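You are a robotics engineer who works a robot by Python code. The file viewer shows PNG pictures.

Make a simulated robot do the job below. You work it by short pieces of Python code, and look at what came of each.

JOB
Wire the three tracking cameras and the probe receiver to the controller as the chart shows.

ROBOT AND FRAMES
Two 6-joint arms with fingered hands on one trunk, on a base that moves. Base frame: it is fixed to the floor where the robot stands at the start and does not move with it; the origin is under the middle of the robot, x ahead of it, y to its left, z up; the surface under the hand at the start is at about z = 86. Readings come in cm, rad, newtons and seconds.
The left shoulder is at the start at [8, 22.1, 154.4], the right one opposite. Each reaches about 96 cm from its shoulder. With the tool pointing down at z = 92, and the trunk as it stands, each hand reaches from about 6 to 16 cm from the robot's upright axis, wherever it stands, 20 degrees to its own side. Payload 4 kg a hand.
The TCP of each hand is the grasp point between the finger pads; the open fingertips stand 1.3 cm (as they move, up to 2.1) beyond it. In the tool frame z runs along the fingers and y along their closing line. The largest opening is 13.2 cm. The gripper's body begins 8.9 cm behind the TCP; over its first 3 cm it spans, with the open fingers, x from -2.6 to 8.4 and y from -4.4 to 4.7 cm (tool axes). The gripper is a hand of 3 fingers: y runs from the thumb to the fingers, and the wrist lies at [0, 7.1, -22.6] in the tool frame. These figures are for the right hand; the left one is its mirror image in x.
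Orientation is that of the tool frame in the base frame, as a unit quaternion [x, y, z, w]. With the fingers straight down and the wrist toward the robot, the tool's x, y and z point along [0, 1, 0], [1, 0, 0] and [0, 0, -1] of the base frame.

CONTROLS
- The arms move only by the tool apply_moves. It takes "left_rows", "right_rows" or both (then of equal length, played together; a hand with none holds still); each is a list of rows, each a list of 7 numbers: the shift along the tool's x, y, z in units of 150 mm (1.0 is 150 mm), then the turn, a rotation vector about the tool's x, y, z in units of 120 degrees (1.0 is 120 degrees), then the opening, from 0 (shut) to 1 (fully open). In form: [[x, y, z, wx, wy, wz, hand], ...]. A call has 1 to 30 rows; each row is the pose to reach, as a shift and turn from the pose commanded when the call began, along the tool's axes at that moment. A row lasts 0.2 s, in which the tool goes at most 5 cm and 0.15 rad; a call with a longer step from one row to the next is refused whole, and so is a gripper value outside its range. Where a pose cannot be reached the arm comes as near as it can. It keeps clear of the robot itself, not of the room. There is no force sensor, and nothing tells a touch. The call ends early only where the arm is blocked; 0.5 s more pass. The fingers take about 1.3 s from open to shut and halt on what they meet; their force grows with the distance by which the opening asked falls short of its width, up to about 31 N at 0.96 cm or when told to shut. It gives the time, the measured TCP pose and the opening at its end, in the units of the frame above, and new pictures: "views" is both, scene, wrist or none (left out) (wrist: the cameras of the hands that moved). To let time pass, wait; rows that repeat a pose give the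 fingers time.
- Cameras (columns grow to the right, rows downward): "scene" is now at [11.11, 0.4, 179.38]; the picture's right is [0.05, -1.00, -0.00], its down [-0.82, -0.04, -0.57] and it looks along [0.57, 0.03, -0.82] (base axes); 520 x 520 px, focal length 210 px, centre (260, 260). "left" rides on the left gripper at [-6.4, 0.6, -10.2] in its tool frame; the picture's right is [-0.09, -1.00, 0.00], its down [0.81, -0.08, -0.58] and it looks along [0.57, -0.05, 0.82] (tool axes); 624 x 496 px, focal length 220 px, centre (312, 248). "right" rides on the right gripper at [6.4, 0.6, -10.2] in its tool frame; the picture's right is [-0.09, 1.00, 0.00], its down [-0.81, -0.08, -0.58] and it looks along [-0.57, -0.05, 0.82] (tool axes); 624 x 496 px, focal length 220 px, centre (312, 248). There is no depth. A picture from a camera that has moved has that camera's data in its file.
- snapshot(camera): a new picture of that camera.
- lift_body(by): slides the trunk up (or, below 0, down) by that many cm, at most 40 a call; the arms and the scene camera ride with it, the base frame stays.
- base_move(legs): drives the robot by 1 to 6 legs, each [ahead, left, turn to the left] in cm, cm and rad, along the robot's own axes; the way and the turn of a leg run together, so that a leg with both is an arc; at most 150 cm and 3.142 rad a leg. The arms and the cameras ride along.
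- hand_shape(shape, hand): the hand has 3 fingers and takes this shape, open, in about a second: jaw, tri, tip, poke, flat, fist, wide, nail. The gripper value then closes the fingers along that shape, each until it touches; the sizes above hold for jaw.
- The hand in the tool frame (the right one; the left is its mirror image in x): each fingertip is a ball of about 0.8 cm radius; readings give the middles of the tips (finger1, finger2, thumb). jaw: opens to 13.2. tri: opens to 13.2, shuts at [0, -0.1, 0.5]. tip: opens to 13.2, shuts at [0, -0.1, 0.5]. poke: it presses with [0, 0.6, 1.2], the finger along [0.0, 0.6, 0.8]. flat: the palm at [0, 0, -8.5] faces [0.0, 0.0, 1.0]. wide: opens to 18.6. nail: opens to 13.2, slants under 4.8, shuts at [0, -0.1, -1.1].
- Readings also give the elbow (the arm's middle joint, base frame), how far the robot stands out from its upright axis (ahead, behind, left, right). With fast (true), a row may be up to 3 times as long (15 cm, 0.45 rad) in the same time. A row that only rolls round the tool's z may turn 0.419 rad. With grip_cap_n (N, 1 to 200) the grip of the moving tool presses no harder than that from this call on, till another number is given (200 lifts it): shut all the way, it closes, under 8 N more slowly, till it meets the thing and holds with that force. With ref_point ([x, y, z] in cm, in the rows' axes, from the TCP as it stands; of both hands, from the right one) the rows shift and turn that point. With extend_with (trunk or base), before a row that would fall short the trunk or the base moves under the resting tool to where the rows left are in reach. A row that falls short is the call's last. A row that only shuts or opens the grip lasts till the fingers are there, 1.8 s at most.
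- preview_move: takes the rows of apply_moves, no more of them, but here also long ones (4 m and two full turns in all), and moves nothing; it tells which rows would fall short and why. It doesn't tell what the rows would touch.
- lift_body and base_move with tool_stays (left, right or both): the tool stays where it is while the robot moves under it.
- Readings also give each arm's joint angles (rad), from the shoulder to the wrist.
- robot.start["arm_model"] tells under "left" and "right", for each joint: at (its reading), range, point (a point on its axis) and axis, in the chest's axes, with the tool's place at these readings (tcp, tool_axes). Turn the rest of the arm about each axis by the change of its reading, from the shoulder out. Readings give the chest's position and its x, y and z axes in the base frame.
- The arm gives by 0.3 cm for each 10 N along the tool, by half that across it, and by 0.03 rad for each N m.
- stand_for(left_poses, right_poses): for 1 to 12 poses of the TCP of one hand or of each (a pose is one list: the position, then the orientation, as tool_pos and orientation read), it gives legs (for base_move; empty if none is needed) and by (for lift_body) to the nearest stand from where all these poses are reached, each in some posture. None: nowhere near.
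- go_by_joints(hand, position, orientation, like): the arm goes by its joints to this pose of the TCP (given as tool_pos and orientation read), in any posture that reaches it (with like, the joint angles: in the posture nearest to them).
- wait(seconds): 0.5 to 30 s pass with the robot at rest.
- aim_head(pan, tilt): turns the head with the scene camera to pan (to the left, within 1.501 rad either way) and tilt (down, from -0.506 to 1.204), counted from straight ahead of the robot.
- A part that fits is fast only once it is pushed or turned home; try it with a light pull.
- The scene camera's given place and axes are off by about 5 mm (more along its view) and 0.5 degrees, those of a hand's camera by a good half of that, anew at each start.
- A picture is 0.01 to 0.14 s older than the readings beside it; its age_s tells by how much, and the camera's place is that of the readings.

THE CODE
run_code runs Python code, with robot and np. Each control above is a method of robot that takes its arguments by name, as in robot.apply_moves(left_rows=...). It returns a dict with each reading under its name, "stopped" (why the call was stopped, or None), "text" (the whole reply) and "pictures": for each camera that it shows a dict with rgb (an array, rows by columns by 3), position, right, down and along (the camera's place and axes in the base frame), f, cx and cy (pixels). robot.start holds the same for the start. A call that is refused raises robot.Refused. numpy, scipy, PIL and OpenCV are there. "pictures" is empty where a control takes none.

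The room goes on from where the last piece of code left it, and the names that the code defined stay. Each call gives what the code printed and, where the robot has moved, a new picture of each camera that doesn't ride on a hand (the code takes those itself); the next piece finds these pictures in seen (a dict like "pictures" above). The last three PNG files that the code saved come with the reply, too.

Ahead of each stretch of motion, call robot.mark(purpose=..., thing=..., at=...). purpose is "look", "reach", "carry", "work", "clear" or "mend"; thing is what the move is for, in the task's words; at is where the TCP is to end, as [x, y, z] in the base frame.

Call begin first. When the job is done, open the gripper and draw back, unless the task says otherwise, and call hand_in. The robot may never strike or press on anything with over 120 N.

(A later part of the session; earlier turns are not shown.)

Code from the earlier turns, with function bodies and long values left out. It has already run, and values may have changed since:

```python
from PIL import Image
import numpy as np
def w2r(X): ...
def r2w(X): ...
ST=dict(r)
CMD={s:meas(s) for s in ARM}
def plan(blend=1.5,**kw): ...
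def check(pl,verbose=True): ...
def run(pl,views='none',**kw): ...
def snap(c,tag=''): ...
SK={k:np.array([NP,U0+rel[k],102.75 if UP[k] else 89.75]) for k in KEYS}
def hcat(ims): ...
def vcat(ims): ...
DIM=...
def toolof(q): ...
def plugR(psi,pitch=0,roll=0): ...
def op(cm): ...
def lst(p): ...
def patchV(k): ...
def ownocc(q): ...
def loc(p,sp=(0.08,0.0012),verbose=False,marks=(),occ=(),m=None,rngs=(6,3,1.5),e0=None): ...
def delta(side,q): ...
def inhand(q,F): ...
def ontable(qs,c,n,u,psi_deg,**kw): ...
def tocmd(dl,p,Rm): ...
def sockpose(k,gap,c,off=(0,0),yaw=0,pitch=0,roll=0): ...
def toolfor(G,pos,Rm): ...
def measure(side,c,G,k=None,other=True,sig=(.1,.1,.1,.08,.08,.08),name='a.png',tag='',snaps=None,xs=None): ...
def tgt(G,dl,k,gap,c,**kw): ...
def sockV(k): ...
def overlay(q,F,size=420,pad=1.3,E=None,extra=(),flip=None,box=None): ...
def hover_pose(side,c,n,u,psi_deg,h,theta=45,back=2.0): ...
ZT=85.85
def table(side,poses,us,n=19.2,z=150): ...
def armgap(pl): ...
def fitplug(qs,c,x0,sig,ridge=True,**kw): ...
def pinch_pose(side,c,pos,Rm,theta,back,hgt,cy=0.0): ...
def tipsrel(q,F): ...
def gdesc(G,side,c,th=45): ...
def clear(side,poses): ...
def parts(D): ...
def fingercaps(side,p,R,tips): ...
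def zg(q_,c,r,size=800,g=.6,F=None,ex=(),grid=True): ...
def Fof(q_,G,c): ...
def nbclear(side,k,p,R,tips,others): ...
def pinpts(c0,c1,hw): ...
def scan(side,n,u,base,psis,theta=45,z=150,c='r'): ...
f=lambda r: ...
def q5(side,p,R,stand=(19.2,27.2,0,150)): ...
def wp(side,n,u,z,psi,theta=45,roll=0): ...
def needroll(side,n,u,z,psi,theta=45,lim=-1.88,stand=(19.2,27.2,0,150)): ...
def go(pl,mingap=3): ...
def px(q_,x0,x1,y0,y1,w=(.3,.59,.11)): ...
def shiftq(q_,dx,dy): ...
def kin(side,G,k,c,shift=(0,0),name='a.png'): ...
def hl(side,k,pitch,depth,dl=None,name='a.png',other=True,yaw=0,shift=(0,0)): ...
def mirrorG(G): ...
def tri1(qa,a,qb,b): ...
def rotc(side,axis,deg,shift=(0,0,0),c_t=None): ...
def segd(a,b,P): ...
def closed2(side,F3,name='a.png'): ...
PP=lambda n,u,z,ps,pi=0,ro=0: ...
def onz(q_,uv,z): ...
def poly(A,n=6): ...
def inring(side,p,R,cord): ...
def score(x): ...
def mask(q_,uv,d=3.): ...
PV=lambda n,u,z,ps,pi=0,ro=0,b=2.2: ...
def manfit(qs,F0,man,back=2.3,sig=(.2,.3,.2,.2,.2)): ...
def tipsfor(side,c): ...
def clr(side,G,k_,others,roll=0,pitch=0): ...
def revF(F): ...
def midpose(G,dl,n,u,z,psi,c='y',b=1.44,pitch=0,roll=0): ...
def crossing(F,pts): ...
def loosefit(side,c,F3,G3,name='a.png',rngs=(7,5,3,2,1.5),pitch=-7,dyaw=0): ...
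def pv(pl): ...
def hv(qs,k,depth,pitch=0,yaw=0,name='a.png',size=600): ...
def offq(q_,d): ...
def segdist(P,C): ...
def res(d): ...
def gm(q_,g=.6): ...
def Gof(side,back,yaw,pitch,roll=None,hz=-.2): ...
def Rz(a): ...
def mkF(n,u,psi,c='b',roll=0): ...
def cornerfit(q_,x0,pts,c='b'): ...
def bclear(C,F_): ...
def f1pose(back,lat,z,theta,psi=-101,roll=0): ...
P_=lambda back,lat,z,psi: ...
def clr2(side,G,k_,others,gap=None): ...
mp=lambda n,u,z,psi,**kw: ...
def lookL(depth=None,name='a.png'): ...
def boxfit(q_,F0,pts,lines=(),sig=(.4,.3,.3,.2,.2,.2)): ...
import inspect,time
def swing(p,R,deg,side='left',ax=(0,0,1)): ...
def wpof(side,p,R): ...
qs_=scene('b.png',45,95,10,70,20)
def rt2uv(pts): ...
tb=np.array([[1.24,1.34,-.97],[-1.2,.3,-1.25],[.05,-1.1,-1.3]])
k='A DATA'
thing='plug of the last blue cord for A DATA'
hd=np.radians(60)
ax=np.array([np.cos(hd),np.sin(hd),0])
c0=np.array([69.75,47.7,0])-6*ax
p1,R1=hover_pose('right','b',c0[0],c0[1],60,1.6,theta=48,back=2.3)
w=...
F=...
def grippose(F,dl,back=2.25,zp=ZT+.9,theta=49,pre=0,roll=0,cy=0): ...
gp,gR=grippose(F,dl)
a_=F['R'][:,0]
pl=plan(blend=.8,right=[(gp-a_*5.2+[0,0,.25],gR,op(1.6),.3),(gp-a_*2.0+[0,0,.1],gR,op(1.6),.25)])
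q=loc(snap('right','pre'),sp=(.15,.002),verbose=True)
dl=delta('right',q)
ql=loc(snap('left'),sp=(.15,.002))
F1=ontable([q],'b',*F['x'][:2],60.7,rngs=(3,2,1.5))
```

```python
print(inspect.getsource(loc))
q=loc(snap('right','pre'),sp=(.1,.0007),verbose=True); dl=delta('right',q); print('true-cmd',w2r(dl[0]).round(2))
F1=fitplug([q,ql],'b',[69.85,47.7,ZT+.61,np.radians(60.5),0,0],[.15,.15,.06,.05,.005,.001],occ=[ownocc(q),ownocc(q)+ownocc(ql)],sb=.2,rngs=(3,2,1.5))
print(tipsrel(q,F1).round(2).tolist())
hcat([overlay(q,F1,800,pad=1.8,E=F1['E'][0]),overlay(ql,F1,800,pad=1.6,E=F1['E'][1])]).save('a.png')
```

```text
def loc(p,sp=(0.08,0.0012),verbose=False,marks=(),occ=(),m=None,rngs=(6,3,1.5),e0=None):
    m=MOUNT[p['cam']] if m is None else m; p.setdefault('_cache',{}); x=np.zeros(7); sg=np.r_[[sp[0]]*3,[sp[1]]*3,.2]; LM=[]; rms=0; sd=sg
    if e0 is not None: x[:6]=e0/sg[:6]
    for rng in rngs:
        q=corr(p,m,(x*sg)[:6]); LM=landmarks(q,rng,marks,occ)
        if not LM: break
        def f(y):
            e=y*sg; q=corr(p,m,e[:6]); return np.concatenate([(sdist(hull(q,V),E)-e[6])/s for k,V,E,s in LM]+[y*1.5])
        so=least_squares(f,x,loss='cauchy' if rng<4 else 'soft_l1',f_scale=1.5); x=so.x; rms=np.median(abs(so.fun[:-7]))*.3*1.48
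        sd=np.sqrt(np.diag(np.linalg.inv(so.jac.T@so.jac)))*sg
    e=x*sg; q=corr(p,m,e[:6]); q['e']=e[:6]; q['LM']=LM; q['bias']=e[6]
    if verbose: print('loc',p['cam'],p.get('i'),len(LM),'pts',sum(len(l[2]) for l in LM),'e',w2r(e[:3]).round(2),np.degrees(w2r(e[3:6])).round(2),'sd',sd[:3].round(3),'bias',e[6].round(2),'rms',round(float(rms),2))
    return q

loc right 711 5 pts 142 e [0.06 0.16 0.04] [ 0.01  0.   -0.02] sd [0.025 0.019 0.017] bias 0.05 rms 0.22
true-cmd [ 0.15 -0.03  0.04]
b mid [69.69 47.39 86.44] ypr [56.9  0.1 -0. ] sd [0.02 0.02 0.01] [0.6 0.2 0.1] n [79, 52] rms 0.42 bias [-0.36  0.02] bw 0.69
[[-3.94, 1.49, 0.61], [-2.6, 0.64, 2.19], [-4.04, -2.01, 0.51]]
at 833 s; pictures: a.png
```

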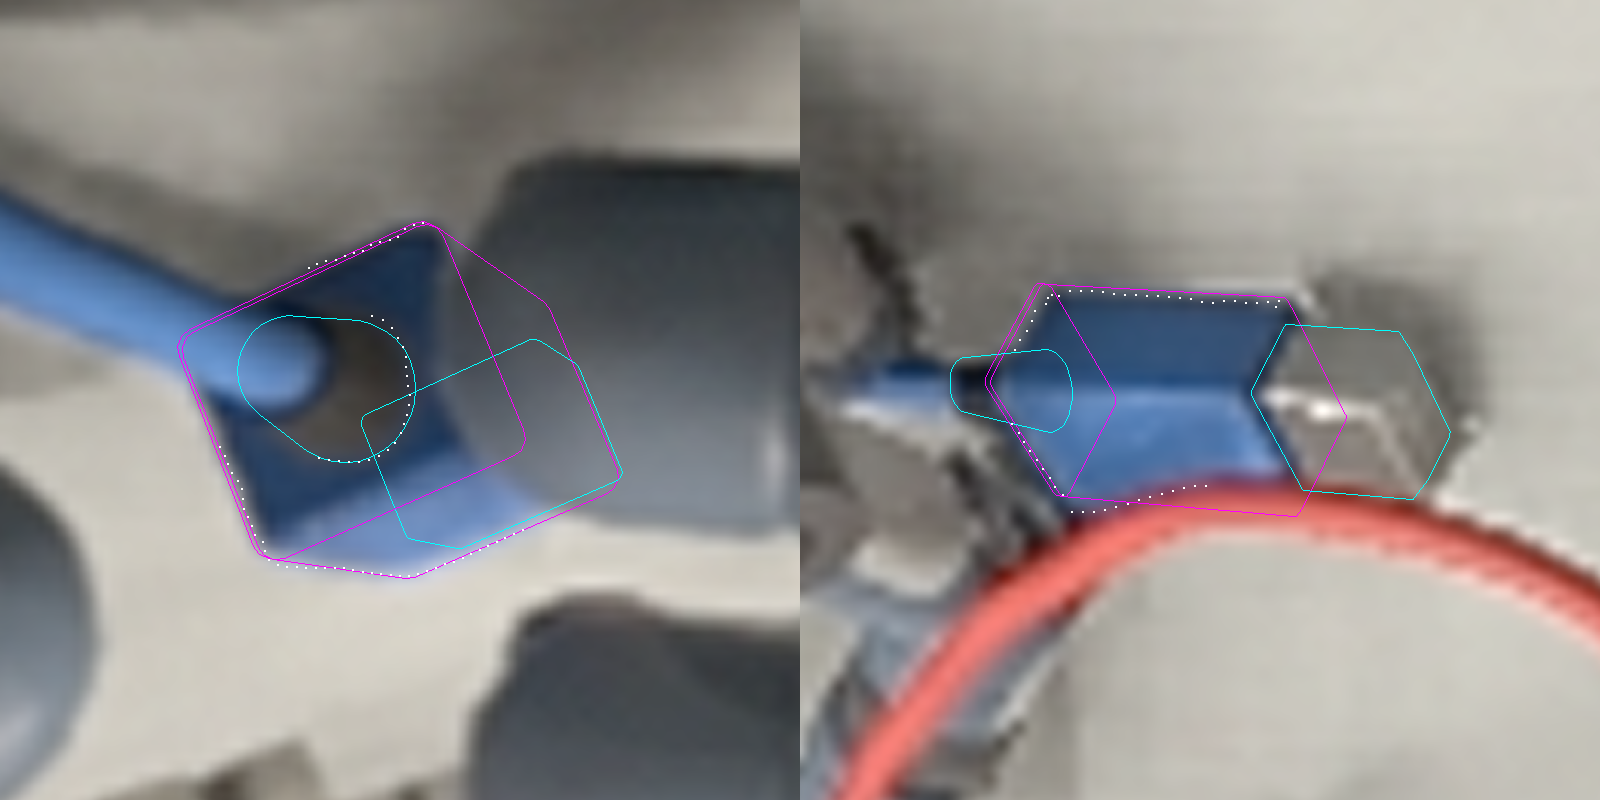

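```python
p0,R0=CMD['right']; p_,R_=swing(p0,R0,-1.5,'right')
gp=p_+F1['R']@np.array([1.72,.25,-.27]); gR=R_
robot.mark(purpose='reach',thing=thing,at=lst(gp))
run({'right':[(p_+F1['R']@np.array([.4,.25,-.15]),gR,op(1.6)),(p_+F1['R']@np.array([1.05,.25,-.25]),gR,op(1.6)),(gp,gR,op(1.6))]})
q=loc(snap('right','pre'),sp=(.1,.0007),verbose=True); dl=delta('right',q); print('true-cmd',w2r(dl[0]).round(2))
ql=loc(snap('left'),sp=(.15,.002))
F2=ontable([q],'b',*F1['x'][:2],57,rngs=(3,2,1.5)); print(tipsrel(q,F2).round(2).tolist(),tipsrel(q,F1).round(2).tolist())
vcat([hcat([zg(q,np.array([312,248]),100,880,g=.8),overlay(q,F2,700,pad=2.2,E=F2['E'][0])]),hcat([zg(ql,np.array([265,165]),50,880,g=.9),overlay(ql,F2,700,pad=2.)])]).save('a.png')
```

```text
right t 834.5 rig [69.75 47.38 86.63] err [0.08 0.03 0.06] rot [-0.07 -0.09 -0.3 ] open 1.57
loc right 712 4 pts 126 e [-0.01  0.11  0.04] [ 0.08 -0.01  0.01] sd [0.017 0.017 0.023] bias -0.04 rms 0.16
true-cmd [ 0.16 -0.07  0.1 ]
b mid [69.79 47.73 86.47] ypr [63.1 -0.1 -0. ] sd [0.06 0.05 0.01] [0.9 0.2 0.1] n [93] rms 0.33 bias [-0.1   0.22] bw 0.76
[[-2.36, 1.74, 0.38], [-1.15, 0.71, 1.96], [-2.96, -1.6, 0.34]] [[-2.2, 1.71, 0.41], [-0.89, 0.82, 1.99], [-2.43, -1.67, 0.37]]
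at 834 s; pictures: scene, a.png
```

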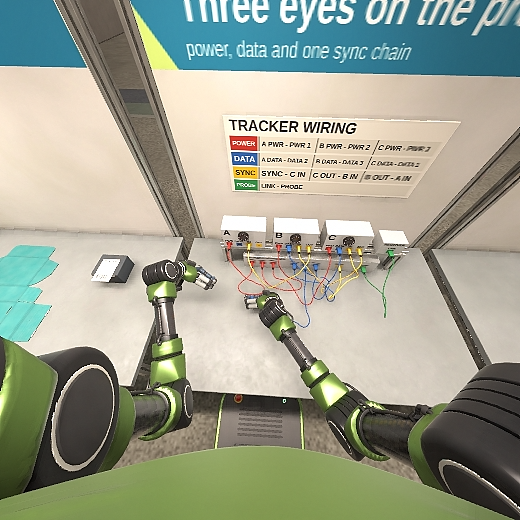

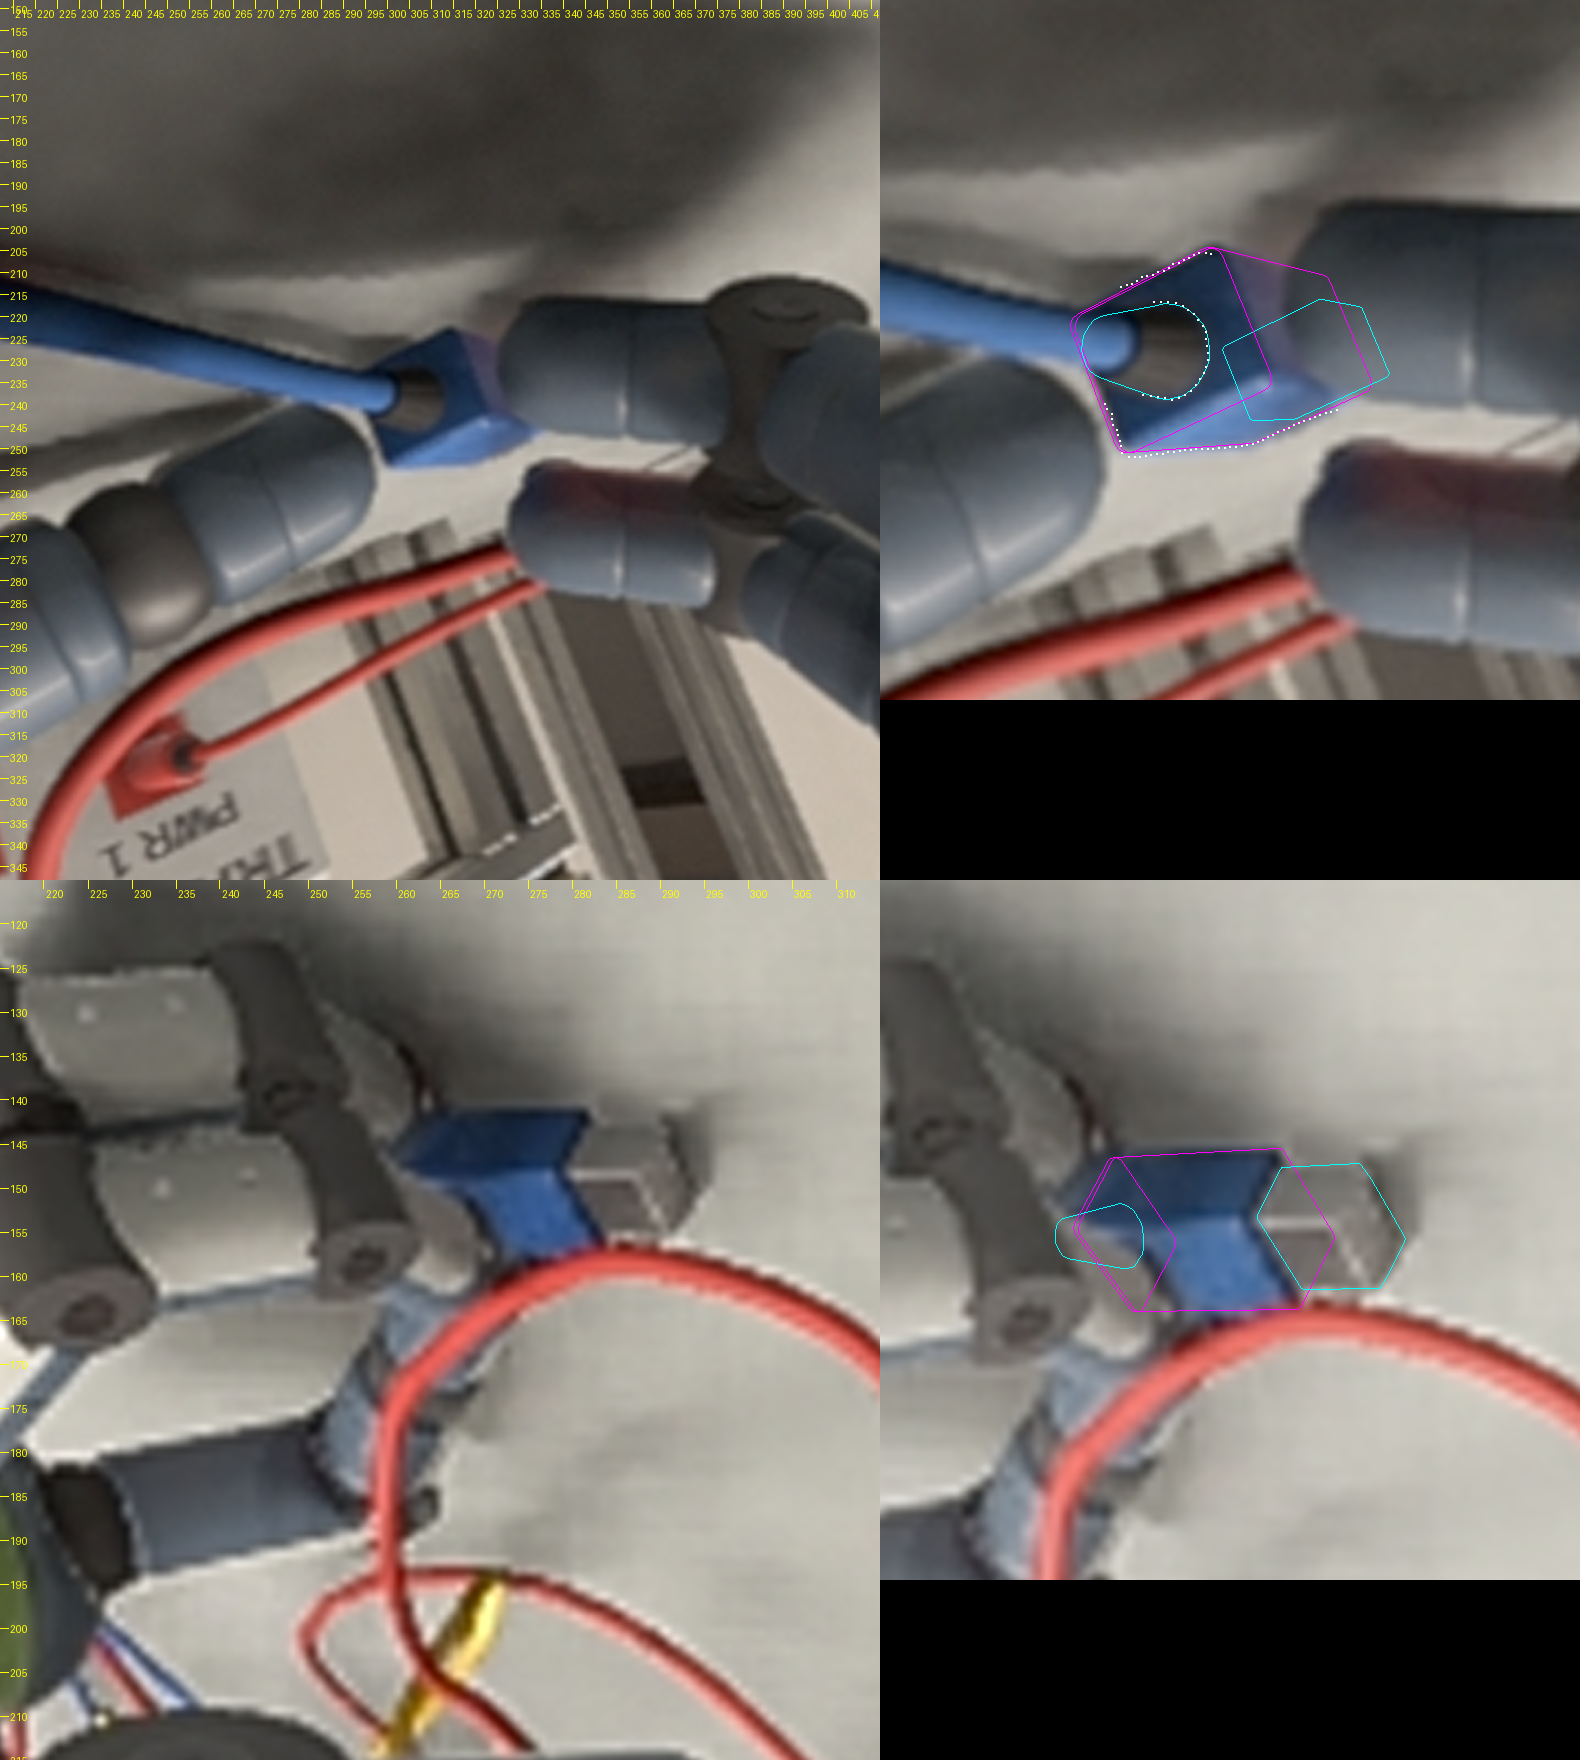

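```python
F2=fitplug([q,ql],'b',[69.72,47.6,ZT+.61,np.radians(63),0,0],[.15,.15,.05,.05,.005,.001],occ=[ownocc(q),ownocc(q)+ownocc(ql)],sb=.2,rngs=(2,1.5))
print(tipsrel(q,F2).round(2).tolist())
hcat([overlay(q,F2,800,pad=1.8,E=F2['E'][0]),overlay(ql,F2,800,pad=1.6,E=F2['E'][1])]).save('a.png')
print(F2['R'].T@toolof(q)[1][:,1])
```

```text
b mid [69.67 47.56 86.5 ] ypr [61.5 -0.   0. ] sd [0.05 0.05 0.01] [0.6 0.2 0.1] n [88, 27] rms 0.31 bias [-0.03 -0.01] bw 0.75
[[-2.2, 1.68, 0.34], [-0.97, 0.69, 1.92], [-2.71, -1.67, 0.3]]
[0.34  0.891 0.3  ]
at 834 s; pictures: a.png
```

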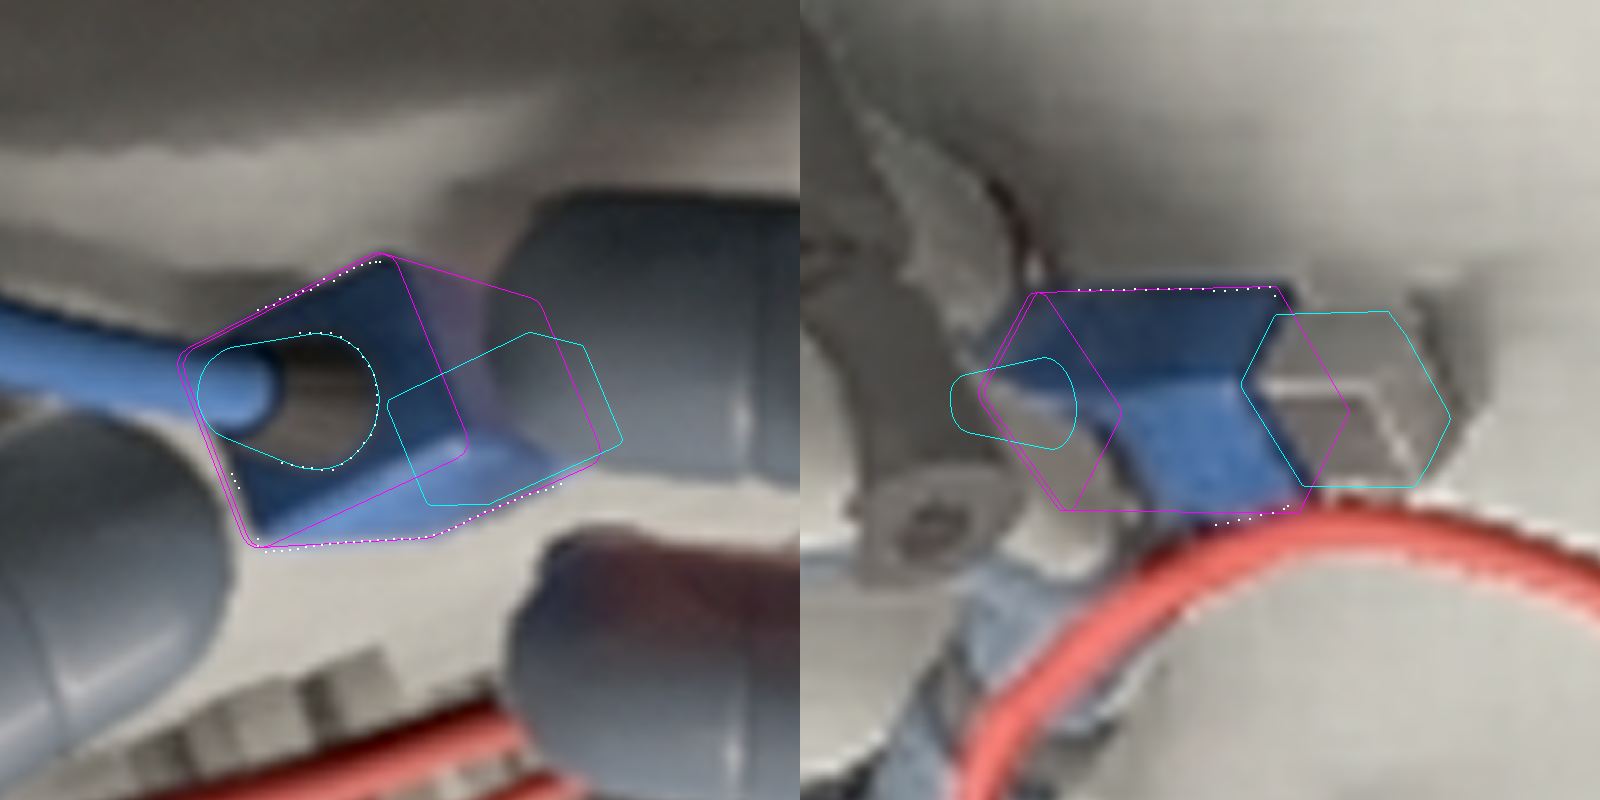

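```python
p0,R0=CMD['right']; p_,R_=swing(p0,R0,5,'right')
gp=p_+F2['R']@np.array([.25,0,-.06]); gR=R_
robot.mark(purpose='reach',thing=thing,at=lst(gp))
run({'right':[(gp,gR,op(1.6)),(gp,gR,op(1.6)),(gp,gR,0.)]},grip_cap_n=8)
q=loc(snap('right','grip'),sp=(.1,.0007),verbose=True); dl=delta('right',q); print('true-cmd',w2r(dl[0]).round(2),ST['right_fingertips'])
ql=loc(snap('left'),sp=(.15,.002))
F3=fitplug([q,ql],'b',F2['x'][:6],[.15,.15,.08,.08,.05,.05],occ=[ownocc(q),ownocc(q)+ownocc(ql)],sb=.2,rngs=(3,2,1.5))
G=inhand(q,F3); print(tipsrel(q,F3).round(2).tolist(),*gdesc(G,'right','b'))
vcat([hcat([zg(q,np.array([312,248]),100,880,g=.8),overlay(q,F3,700,pad=2.2,E=F3['E'][0])]),hcat([zg(ql,np.array([265,165]),50,880,g=.9),overlay(ql,F3,700,pad=2.)])]).save('a.png')
```

```text
right t 836.2 rig [69.97 47.67 86.63] err [0.24 0.03 0.12] rot [-0.16 -0.27  0.11] open 0.64
loc right 714 4 pts 149 e [-0.08  0.16 -0.11] [-0.01  0.    0.  ] sd [0.018 0.016 0.012] bias -0.04 rms 0.21
true-cmd [ 0.22 -0.12  0.11] [[1.2, 1.36, -1.05], [-1.25, 0.59, -1.22], [-0.01, -1.42, -1.23]]
b mid [69.62 47.55 86.46] ypr [62.  -0.2  0.4] sd [0.03 0.04 0.01] [0.6 0.3 0.6] n [68, 22] rms 0.23 bias [0.01 0.04] bw 0.75
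[[-2.15, 1.47, 0.23], [-1.03, -0.2, 1.83], [-2.24, -1.6, 0.3]] front face from pinch [ 2.16 -0.03 -0.41] yaw,pitch,roll [-2.3 -4.3  0.4]
at 836 s; pictures: scene, a.png
```

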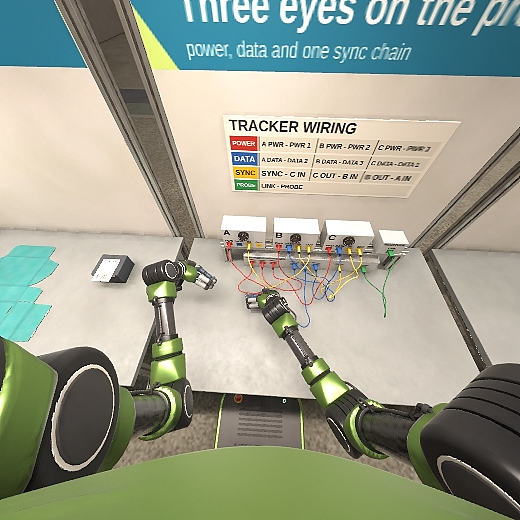

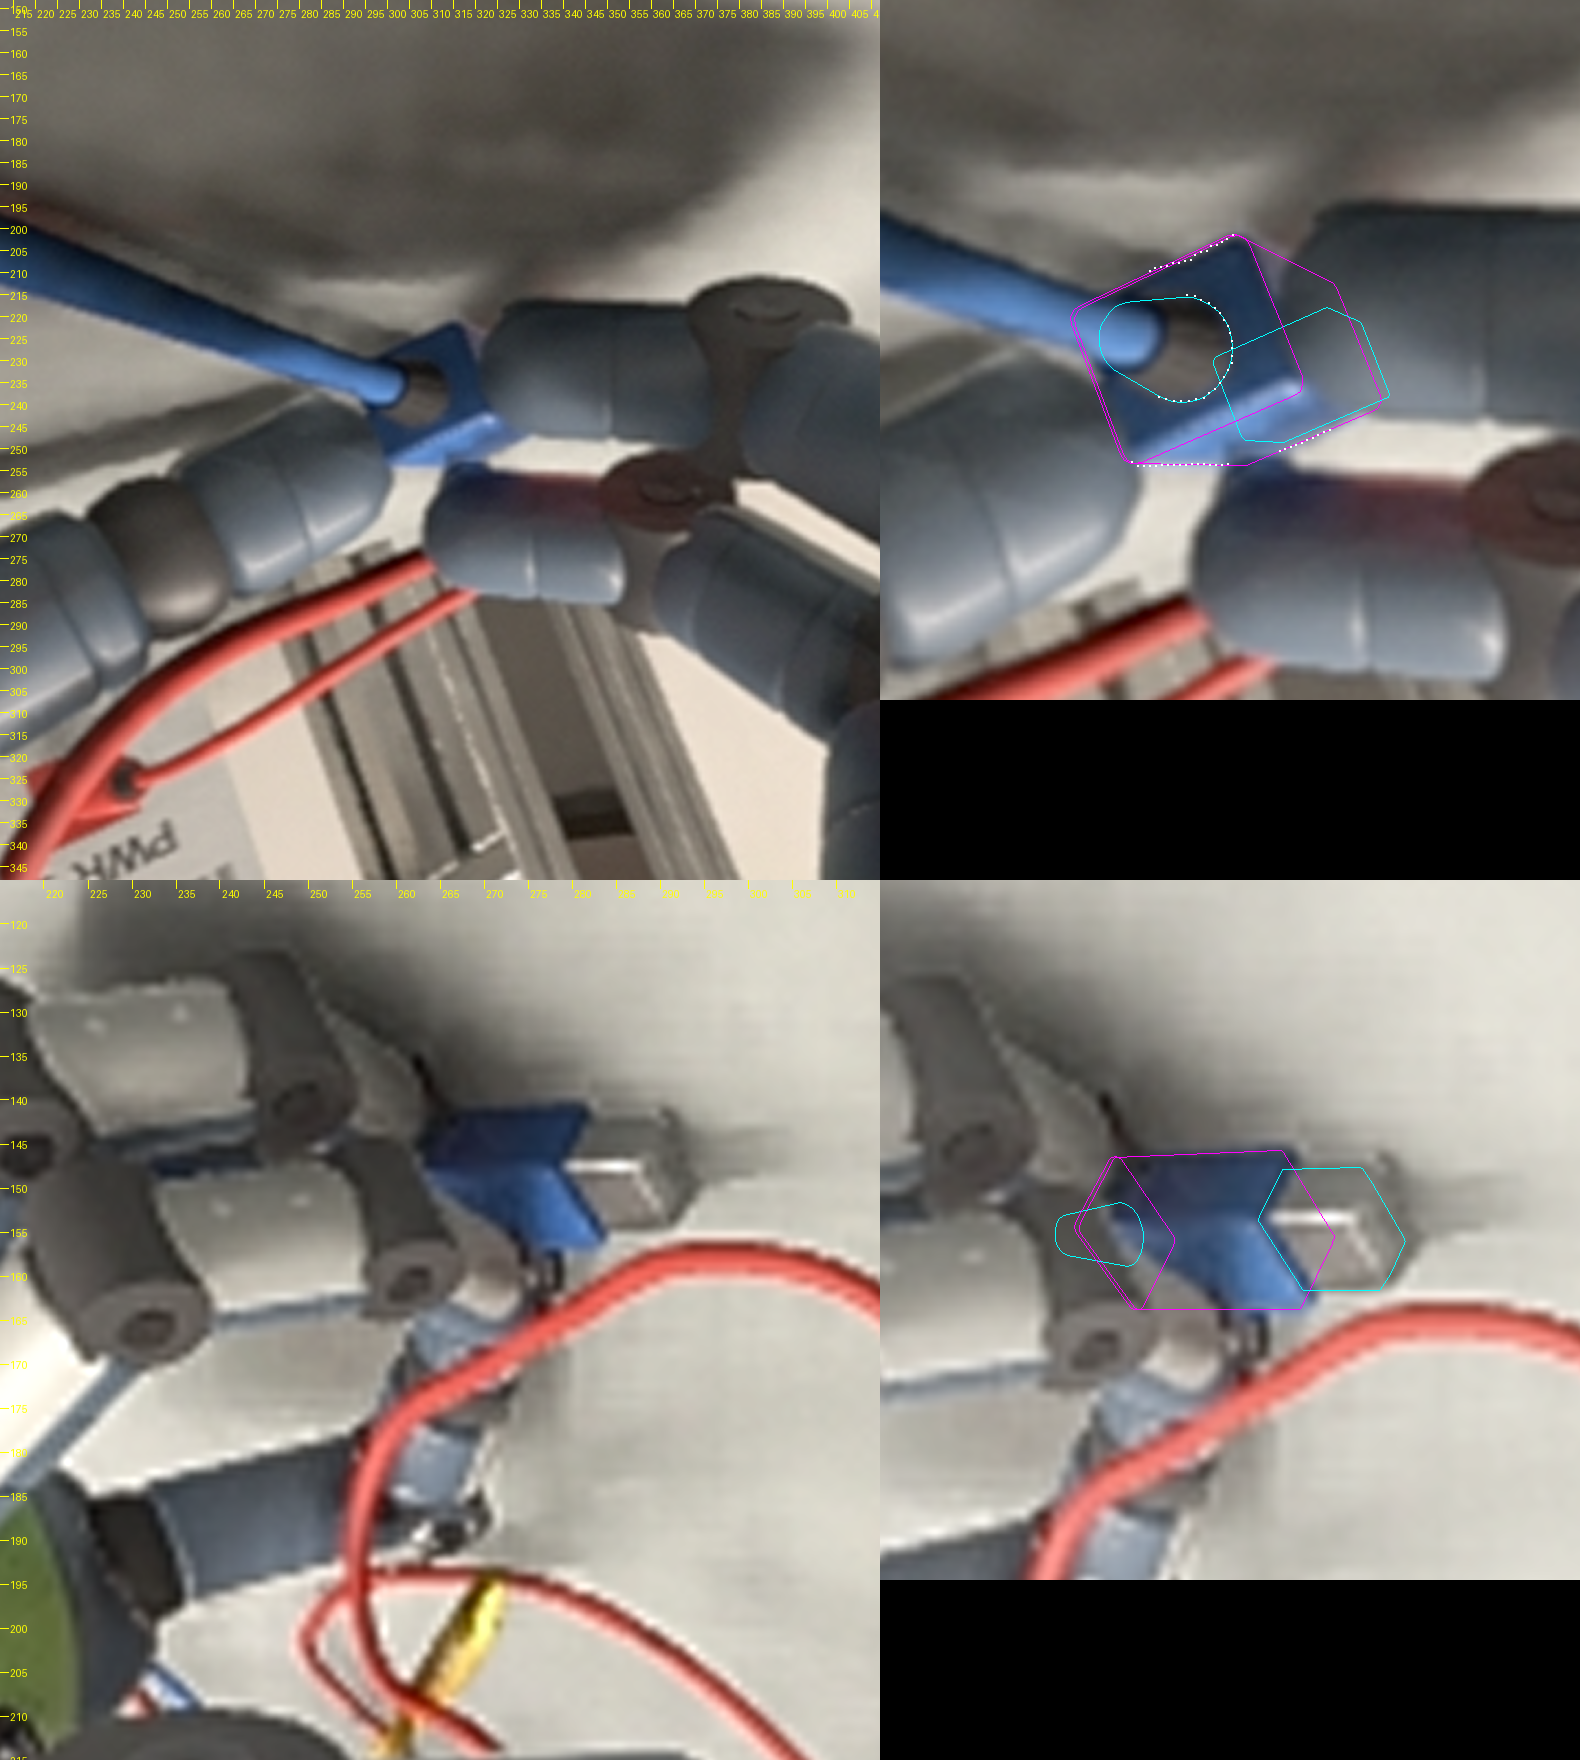

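```python
p0,R0=CMD['right']; a_=F3['R'][:,0]
print(wpof('right',p0,R0), clr2('right',G,'A DATA',['A PWR','A IN']))
w=[(p0-a_*1.0+[0,0,.6],R0,0.,.25),(p0-a_*8+r2w([-1.5,0,1.5]),R0,0.,.45),(*wp('right',63.5,41,95,50,49),0.,.55),(*wp('right',66,48,105,25,49),0.,.6)]
wl=[(*wp('left',73,67,104,-78,52),op(1.0),.4),(*wp('left',78.5,69.5,108.5,-78,63),op(1.0),.4)]
pl=plan(blend=1.5,right=w,left=wl); print(clear('left',pl['left'][::4]))
robot.mark(purpose='carry',thing=thing,at=lst(w[-1][0]))
if check(pl) and armgap(pl)>3:
    print(armgap(pl),pv(pl))
    run(pl,grip_cap_n=10)
    q=loc(snap('right'),sp=(.15,.002)); ql=loc(snap('left'),sp=(.15,.002)); print(ST['right_fingertips'])
    vcat([hcat([Image.fromarray(q['rgb']).resize((880,700)),overlay(q,Fof(q,G,'b'),700,pad=2.2)]),hcat([Image.fromarray(ql['rgb']).resize((880,700)),overlay(ql,Fof(q,G,'b'),700,pad=2.)])]).save('a.png')
```

```text
[69.1 46.9 86.6 66.2 48.9 -1.9] ({'A PWR': [-0.06, 1.17], 'A IN': [-0.11, -0.13]}, 'panel', 0.04, 'lens', 1.33)
('max n', [75.0, 76.6, 78.6, 81.4, 83.3], 'min z', [13.36, 15.45, 17.83, 20.11, 21.59])
right rows 17 min margin [0.97 0.86 0.56 2.06 0.19 1.69] max step 0.12 end q [-0.9   0.04  0.    1.96 -0.8  -1.82 -0.61]
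left rows 17 min margin [1.38 1.11 0.61 2.11 0.62 0.48] max step 0.04 end q [ 0.49  0.27  0.    1.65  0.75 -1.38 -2.49]
12.0 every row is in reach
right t 840.8 rig [ 67.04  48.26 105.05] err [0.07 0.15 0.15] rot [-0.09 -0.14  0.11] open 0.29
left t 840.8 rig [ 79.18  68.82 108.43] err [ 0.18  0.15 -0.2 ] rot [-0.36  0.26 -0.13] open 1.02
[[1.21, 1.45, -0.98], [-1.18, 0.02, -1.17], [0.04, -1.19, -1.32]]
at 841 s; pictures: scene, a.png
```

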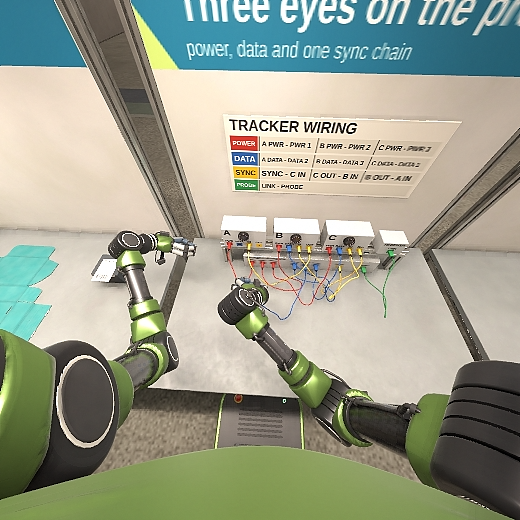

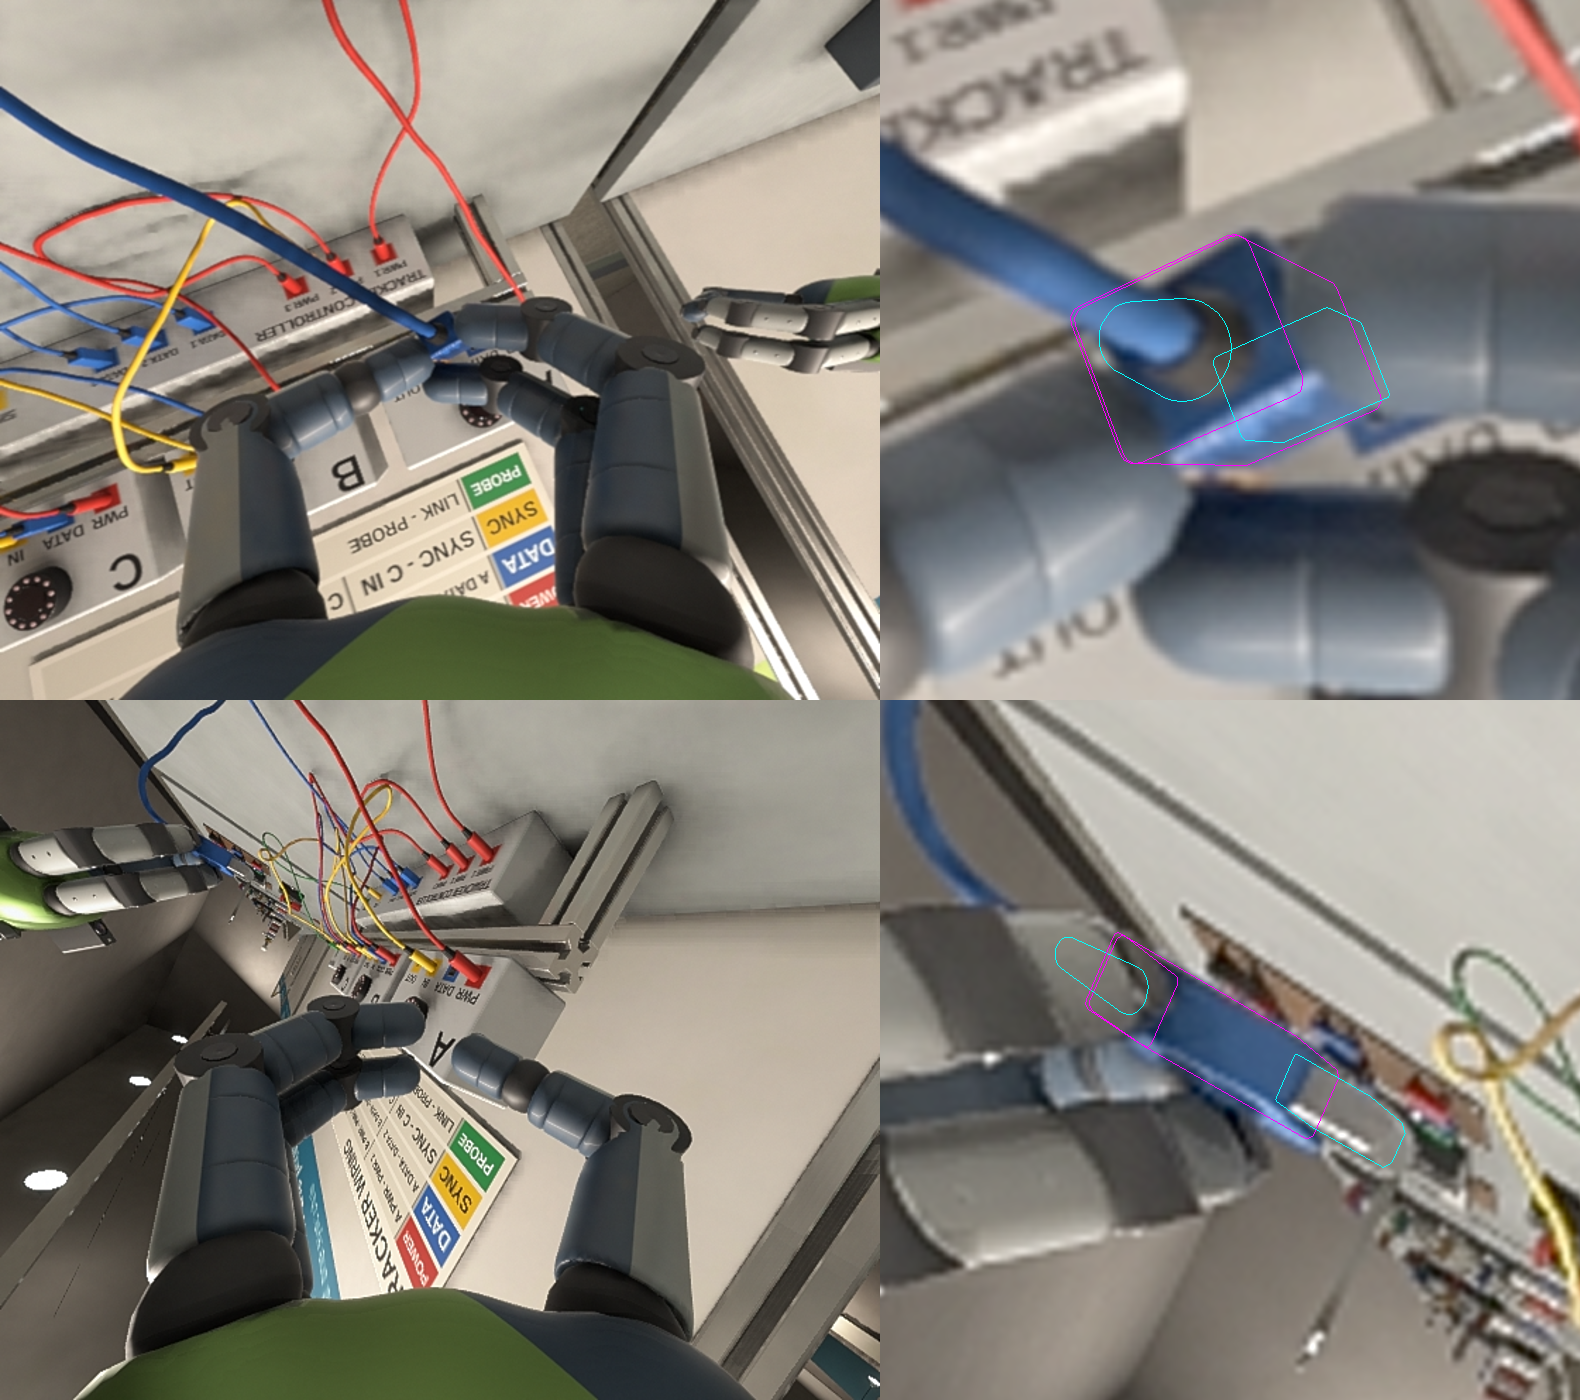

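```python
G0=(G[0]+np.array([0,.15,0]),G[1])
F,G1,dl,qs=measure('right','b',G0,sig=(.15,.15,.15,.1,.1,.1),snaps=[q,ql])
print(tipsrel(q,F).round(2).tolist(), clr2('right',G1,'A DATA',['A PWR','A IN']))
hcat([zg(q,np.array([312,240]),28,800,g=.6),zg(q,np.array([312,240]),28,800,g=.6,F=F)]).save('b.png')
```

```text
b mid [ 66.83  48.61 104.88] ypr [19.2 -0.7 -2.5] sd [0.05 0.02 0.01] [0.7 0.3 0.6] n [70, 41] rms 0.32 bias [ 0.03 -0.17] bw 0.75
front face from pinch [ 2.09  0.09 -0.36] yaw,pitch,roll [-3.7 -4.6 -4.4]
true-cmd [0.21 0.14 0.07] [-0.3  -0.05 -0.13] tips [[1.21, 1.45, -0.98], [-1.18, 0.02, -1.17], [0.04, -1.19, -1.32]]
[[-2.04, 1.38, 0.26], [-1.1, -0.96, 1.46], [-2.17, -1.56, 0.21]] ({'A PWR': [0.19, 1.41], 'A IN': [-0.35, -0.43]}, 'panel', 0.16, 'lens', 0.89)
at 841 s; pictures: a.png, b.png
```

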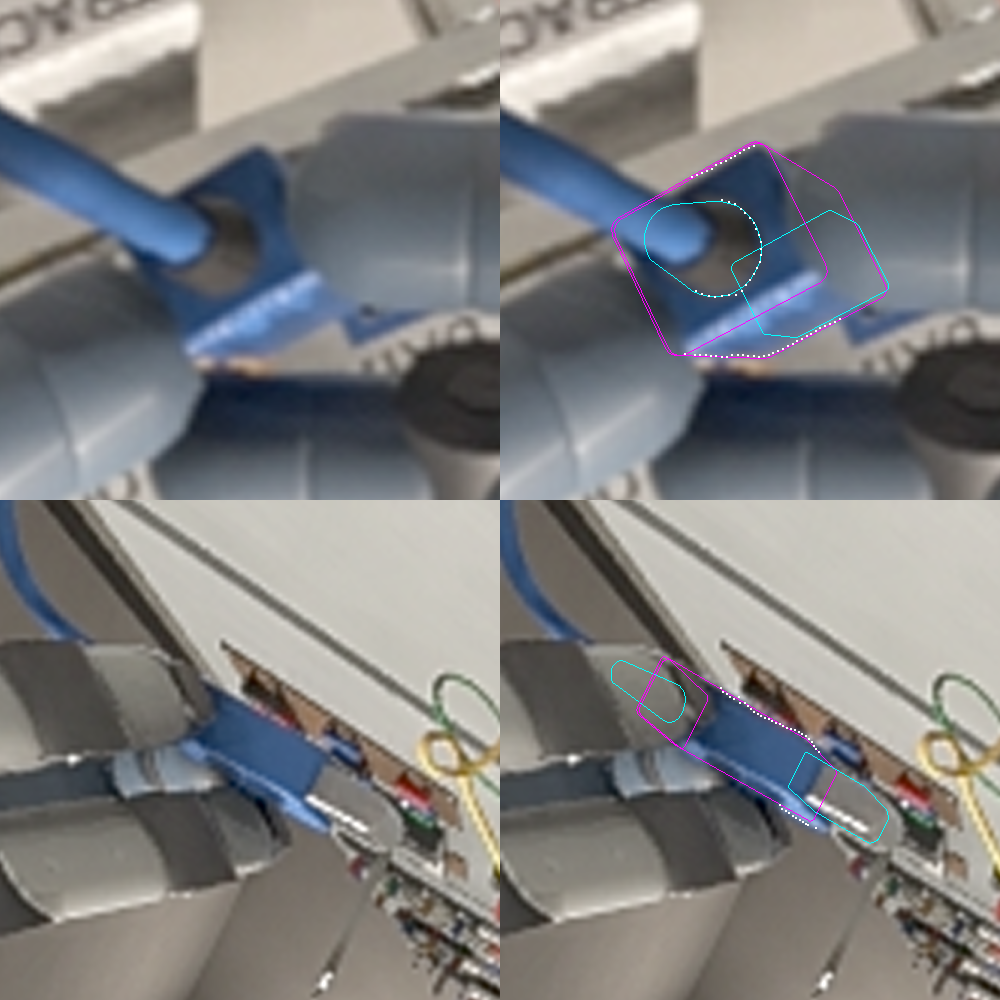

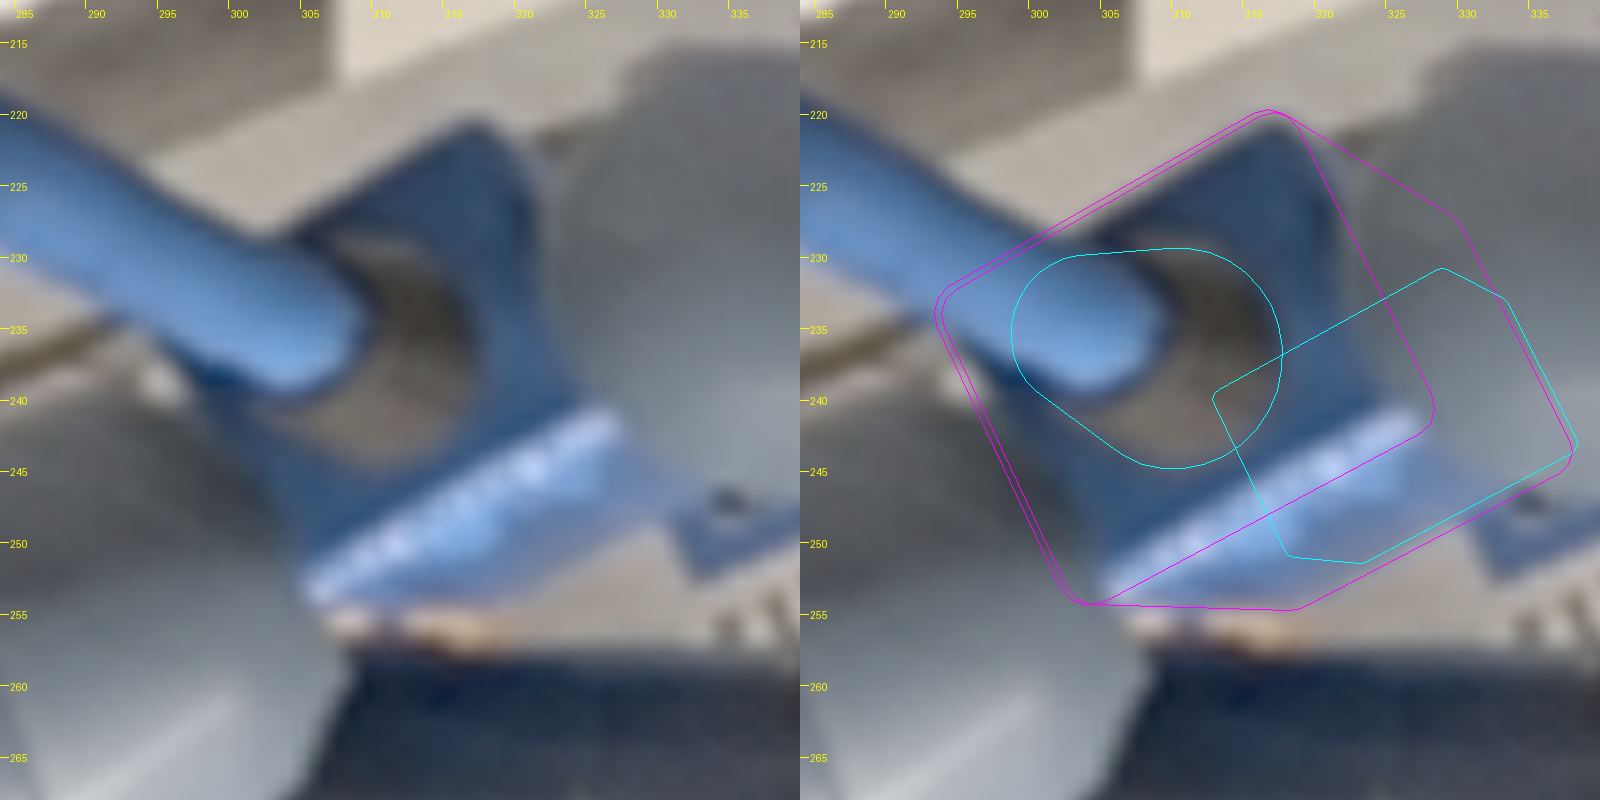

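```python
G=G1; print(DIM['y'])
T_=np.array(ST['right_fingertips'])
for gap in (.5,0,-.4,-.7,-1.0,-1.29):
    o=[]
    for roll,pitch,yaw in ((0,0,0),(-3,0,0),(0,-2,0),(0,0,-2),(-3,-2,-2)):
        Rm=plugR(np.radians(yaw),np.radians(pitch),np.radians(roll)); tip=r2w(SK[k]+[-gap,0,0]); pos=tip-Rm[:,0]*1.29
        p_,R_=toolfor(G,pos,Rm); r=nbclear('right',k,p_,R_,T_,['A PWR','A IN']); o.append((r[0]['A PWR'][0],r[0]['A IN']))
    print(gap,o)
pos,Rm=sockpose(k,-1.29,'b'); p_,R_=toolfor(G,pos,Rm); C=fingercaps('right',p_,R_,T_); print(((C[C[:,4]==2][:14,:3]-pos)@Rm).round(2))
table('right',[toolfor(G,*sockpose(k,g_,'b')) for g_ in (6,3,0,-1.29)],[40.4],n=18.6,z=149)
```

```text
{'L': 2.88, 'w': 1.05, 'h': 1.05, 'nl': 1.36, 'nw': 0.35, 'nh': 0.35, 'box': False, 'hw': 0.44, 'hh': 0.44, 'ct': 0.15, 'er': 0.07, 'bw': 0.74, 'bl': 0.88, 'rc': 0.17, 'bl2': 0.95}
0.5 [(0.53, [0.8, -0.11]), (0.35, [0.86, 0.05]), (0.62, [0.83, 0.02]), (0.45, [0.98, -0.0]), (0.37, [1.07, 0.32])]
0 [(0.38, [0.4, -0.25]), (0.21, [0.47, -0.06]), (0.45, [0.44, -0.08]), (0.27, [0.59, -0.13]), (0.18, [0.7, 0.22])]
-0.4 [(0.25, [0.13, -0.31]), (0.07, [0.22, -0.12]), (0.33, [0.19, -0.15]), (0.16, [0.33, -0.23]), (0.07, [0.46, 0.15])]
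-0.7 [(0.2, [-0.02, -0.39]), (0.02, [0.07, -0.2]), (0.29, [0.05, -0.22]), (0.13, [0.17, -0.26]), (0.05, [0.33, 0.08])]
-1.0 [(0.2, [-0.22, -0.44]), (0.02, [-0.08, -0.23]), (0.3, [-0.12, -0.25]), (0.14, [-0.03, -0.34]), (0.06, [0.19, 0.03])]
-1.29 [(0.19, [-0.35, -0.43]), (0.01, [-0.2, -0.24]), (0.29, [-0.23, -0.27]), (0.13, [-0.17, -0.37]), (0.06, [0.07, 0.04])]
[[-2.17 -1.56  0.21]
 [-2.42 -1.83  0.25]
 [-2.66 -2.1   0.3 ]
 [-2.91 -2.36  0.35]
 [-3.16 -2.63  0.39]
 [-3.4  -2.9   0.44]
 [-3.65 -3.17  0.48]
 [-3.65 -3.17  0.48]
 [-4.04 -3.52  0.61]
 [-4.43 -3.88  0.73]
 [-4.83 -4.23  0.85]
 [-5.22 -4.58  0.98]
 [-5.61 -4.94  1.1 ]
 [-6.01 -5.29  1.22]]
right 18.6 40.4 149 ['0.17[-0.8 -1.8 -0.2|1.4]', '0.22[-0.8 -1.8 -0.2|1.3]', '0.28[-0.8 -1.7 -0.2|1.2]', '0.31[-0.8 -1.7 -0.2|1.1]']
at 841 s; pictures: none, as the robot has not moved
```

```python
TILT=dict(roll=np.radians(-2),pitch=np.radians(-1),yaw=np.radians(-1))
pa,Ra=tgt(G,dl,k,8,'b',off=(-1,1.8),roll=TILT['roll'],pitch=TILT['pitch'],yaw=np.radians(6)); pb,Rb=tgt(G,dl,k,2.5,'b',**TILT)
pl=plan(blend=1.2,right=[(pa,Ra,0.,.55),(pb,Rb,0.,.4)])
robot.mark(purpose='carry',thing=thing,at=lst(pb))
if go(pl):
    F,G2,dl,qs=measure('right','b',G,k)
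    q,ql=qs; hcat([zg(q,np.array([316,240]),30,800,g=.6),zg(q,np.array([316,240]),30,800,g=.6,F=Fof(q,G,'b'),ex=[sockV(k),patchV(k)])]).save('b.png')
```

```text
right rows 9 min margin [0.98 1.22 0.63 2.05 0.14 2.41] max step 0.1 end q [-0.79  0.5   0.    1.25 -0.78 -1.82 -0.25]
arm gap 8.3
right t 843.2 rig [ 81.36  53.1  102.76] err [ 0.1   0.32 -0.05] rot [-0.23 -0.01  0.14] open 0.29
loc right 718 16 pts 321 e [0.02 0.19 0.03] [-0.01  0.09 -0.13] sd [0.015 0.008 0.014] bias -0.05 rms 0.33
loc left 719 4 pts 111 e [ 0.03 -0.05  0.  ] [-0.12  0.23  0.09] sd [0.059 0.07  0.037] bias 0.09 rms 0.23
b mid [ 81.41  53.52 102.59] ypr [ 4.4 -0.7 -2.1] sd [0.03 0.02 0.01] [0.9 0.3 0.6] n [65, 30] rms 0.32 bias [0.32 0.12] bw 0.74
tip-socket [-2.37  0.4  -0.19] ypr [ 4.4 -0.7 -2.1]
front face from pinch [ 2.29  0.31 -0.4 ] yaw,pitch,roll [ 1.7 -4.4 -4.3]
true-cmd [ 0.16  0.19 -0.1 ] [-0.24  0.08 -0.09] tips [[1.21, 1.45, -0.98], [-1.18, 0.02, -1.17], [0.04, -1.19, -1.32]]
at 843 s; pictures: scene, a.png, b.png
```

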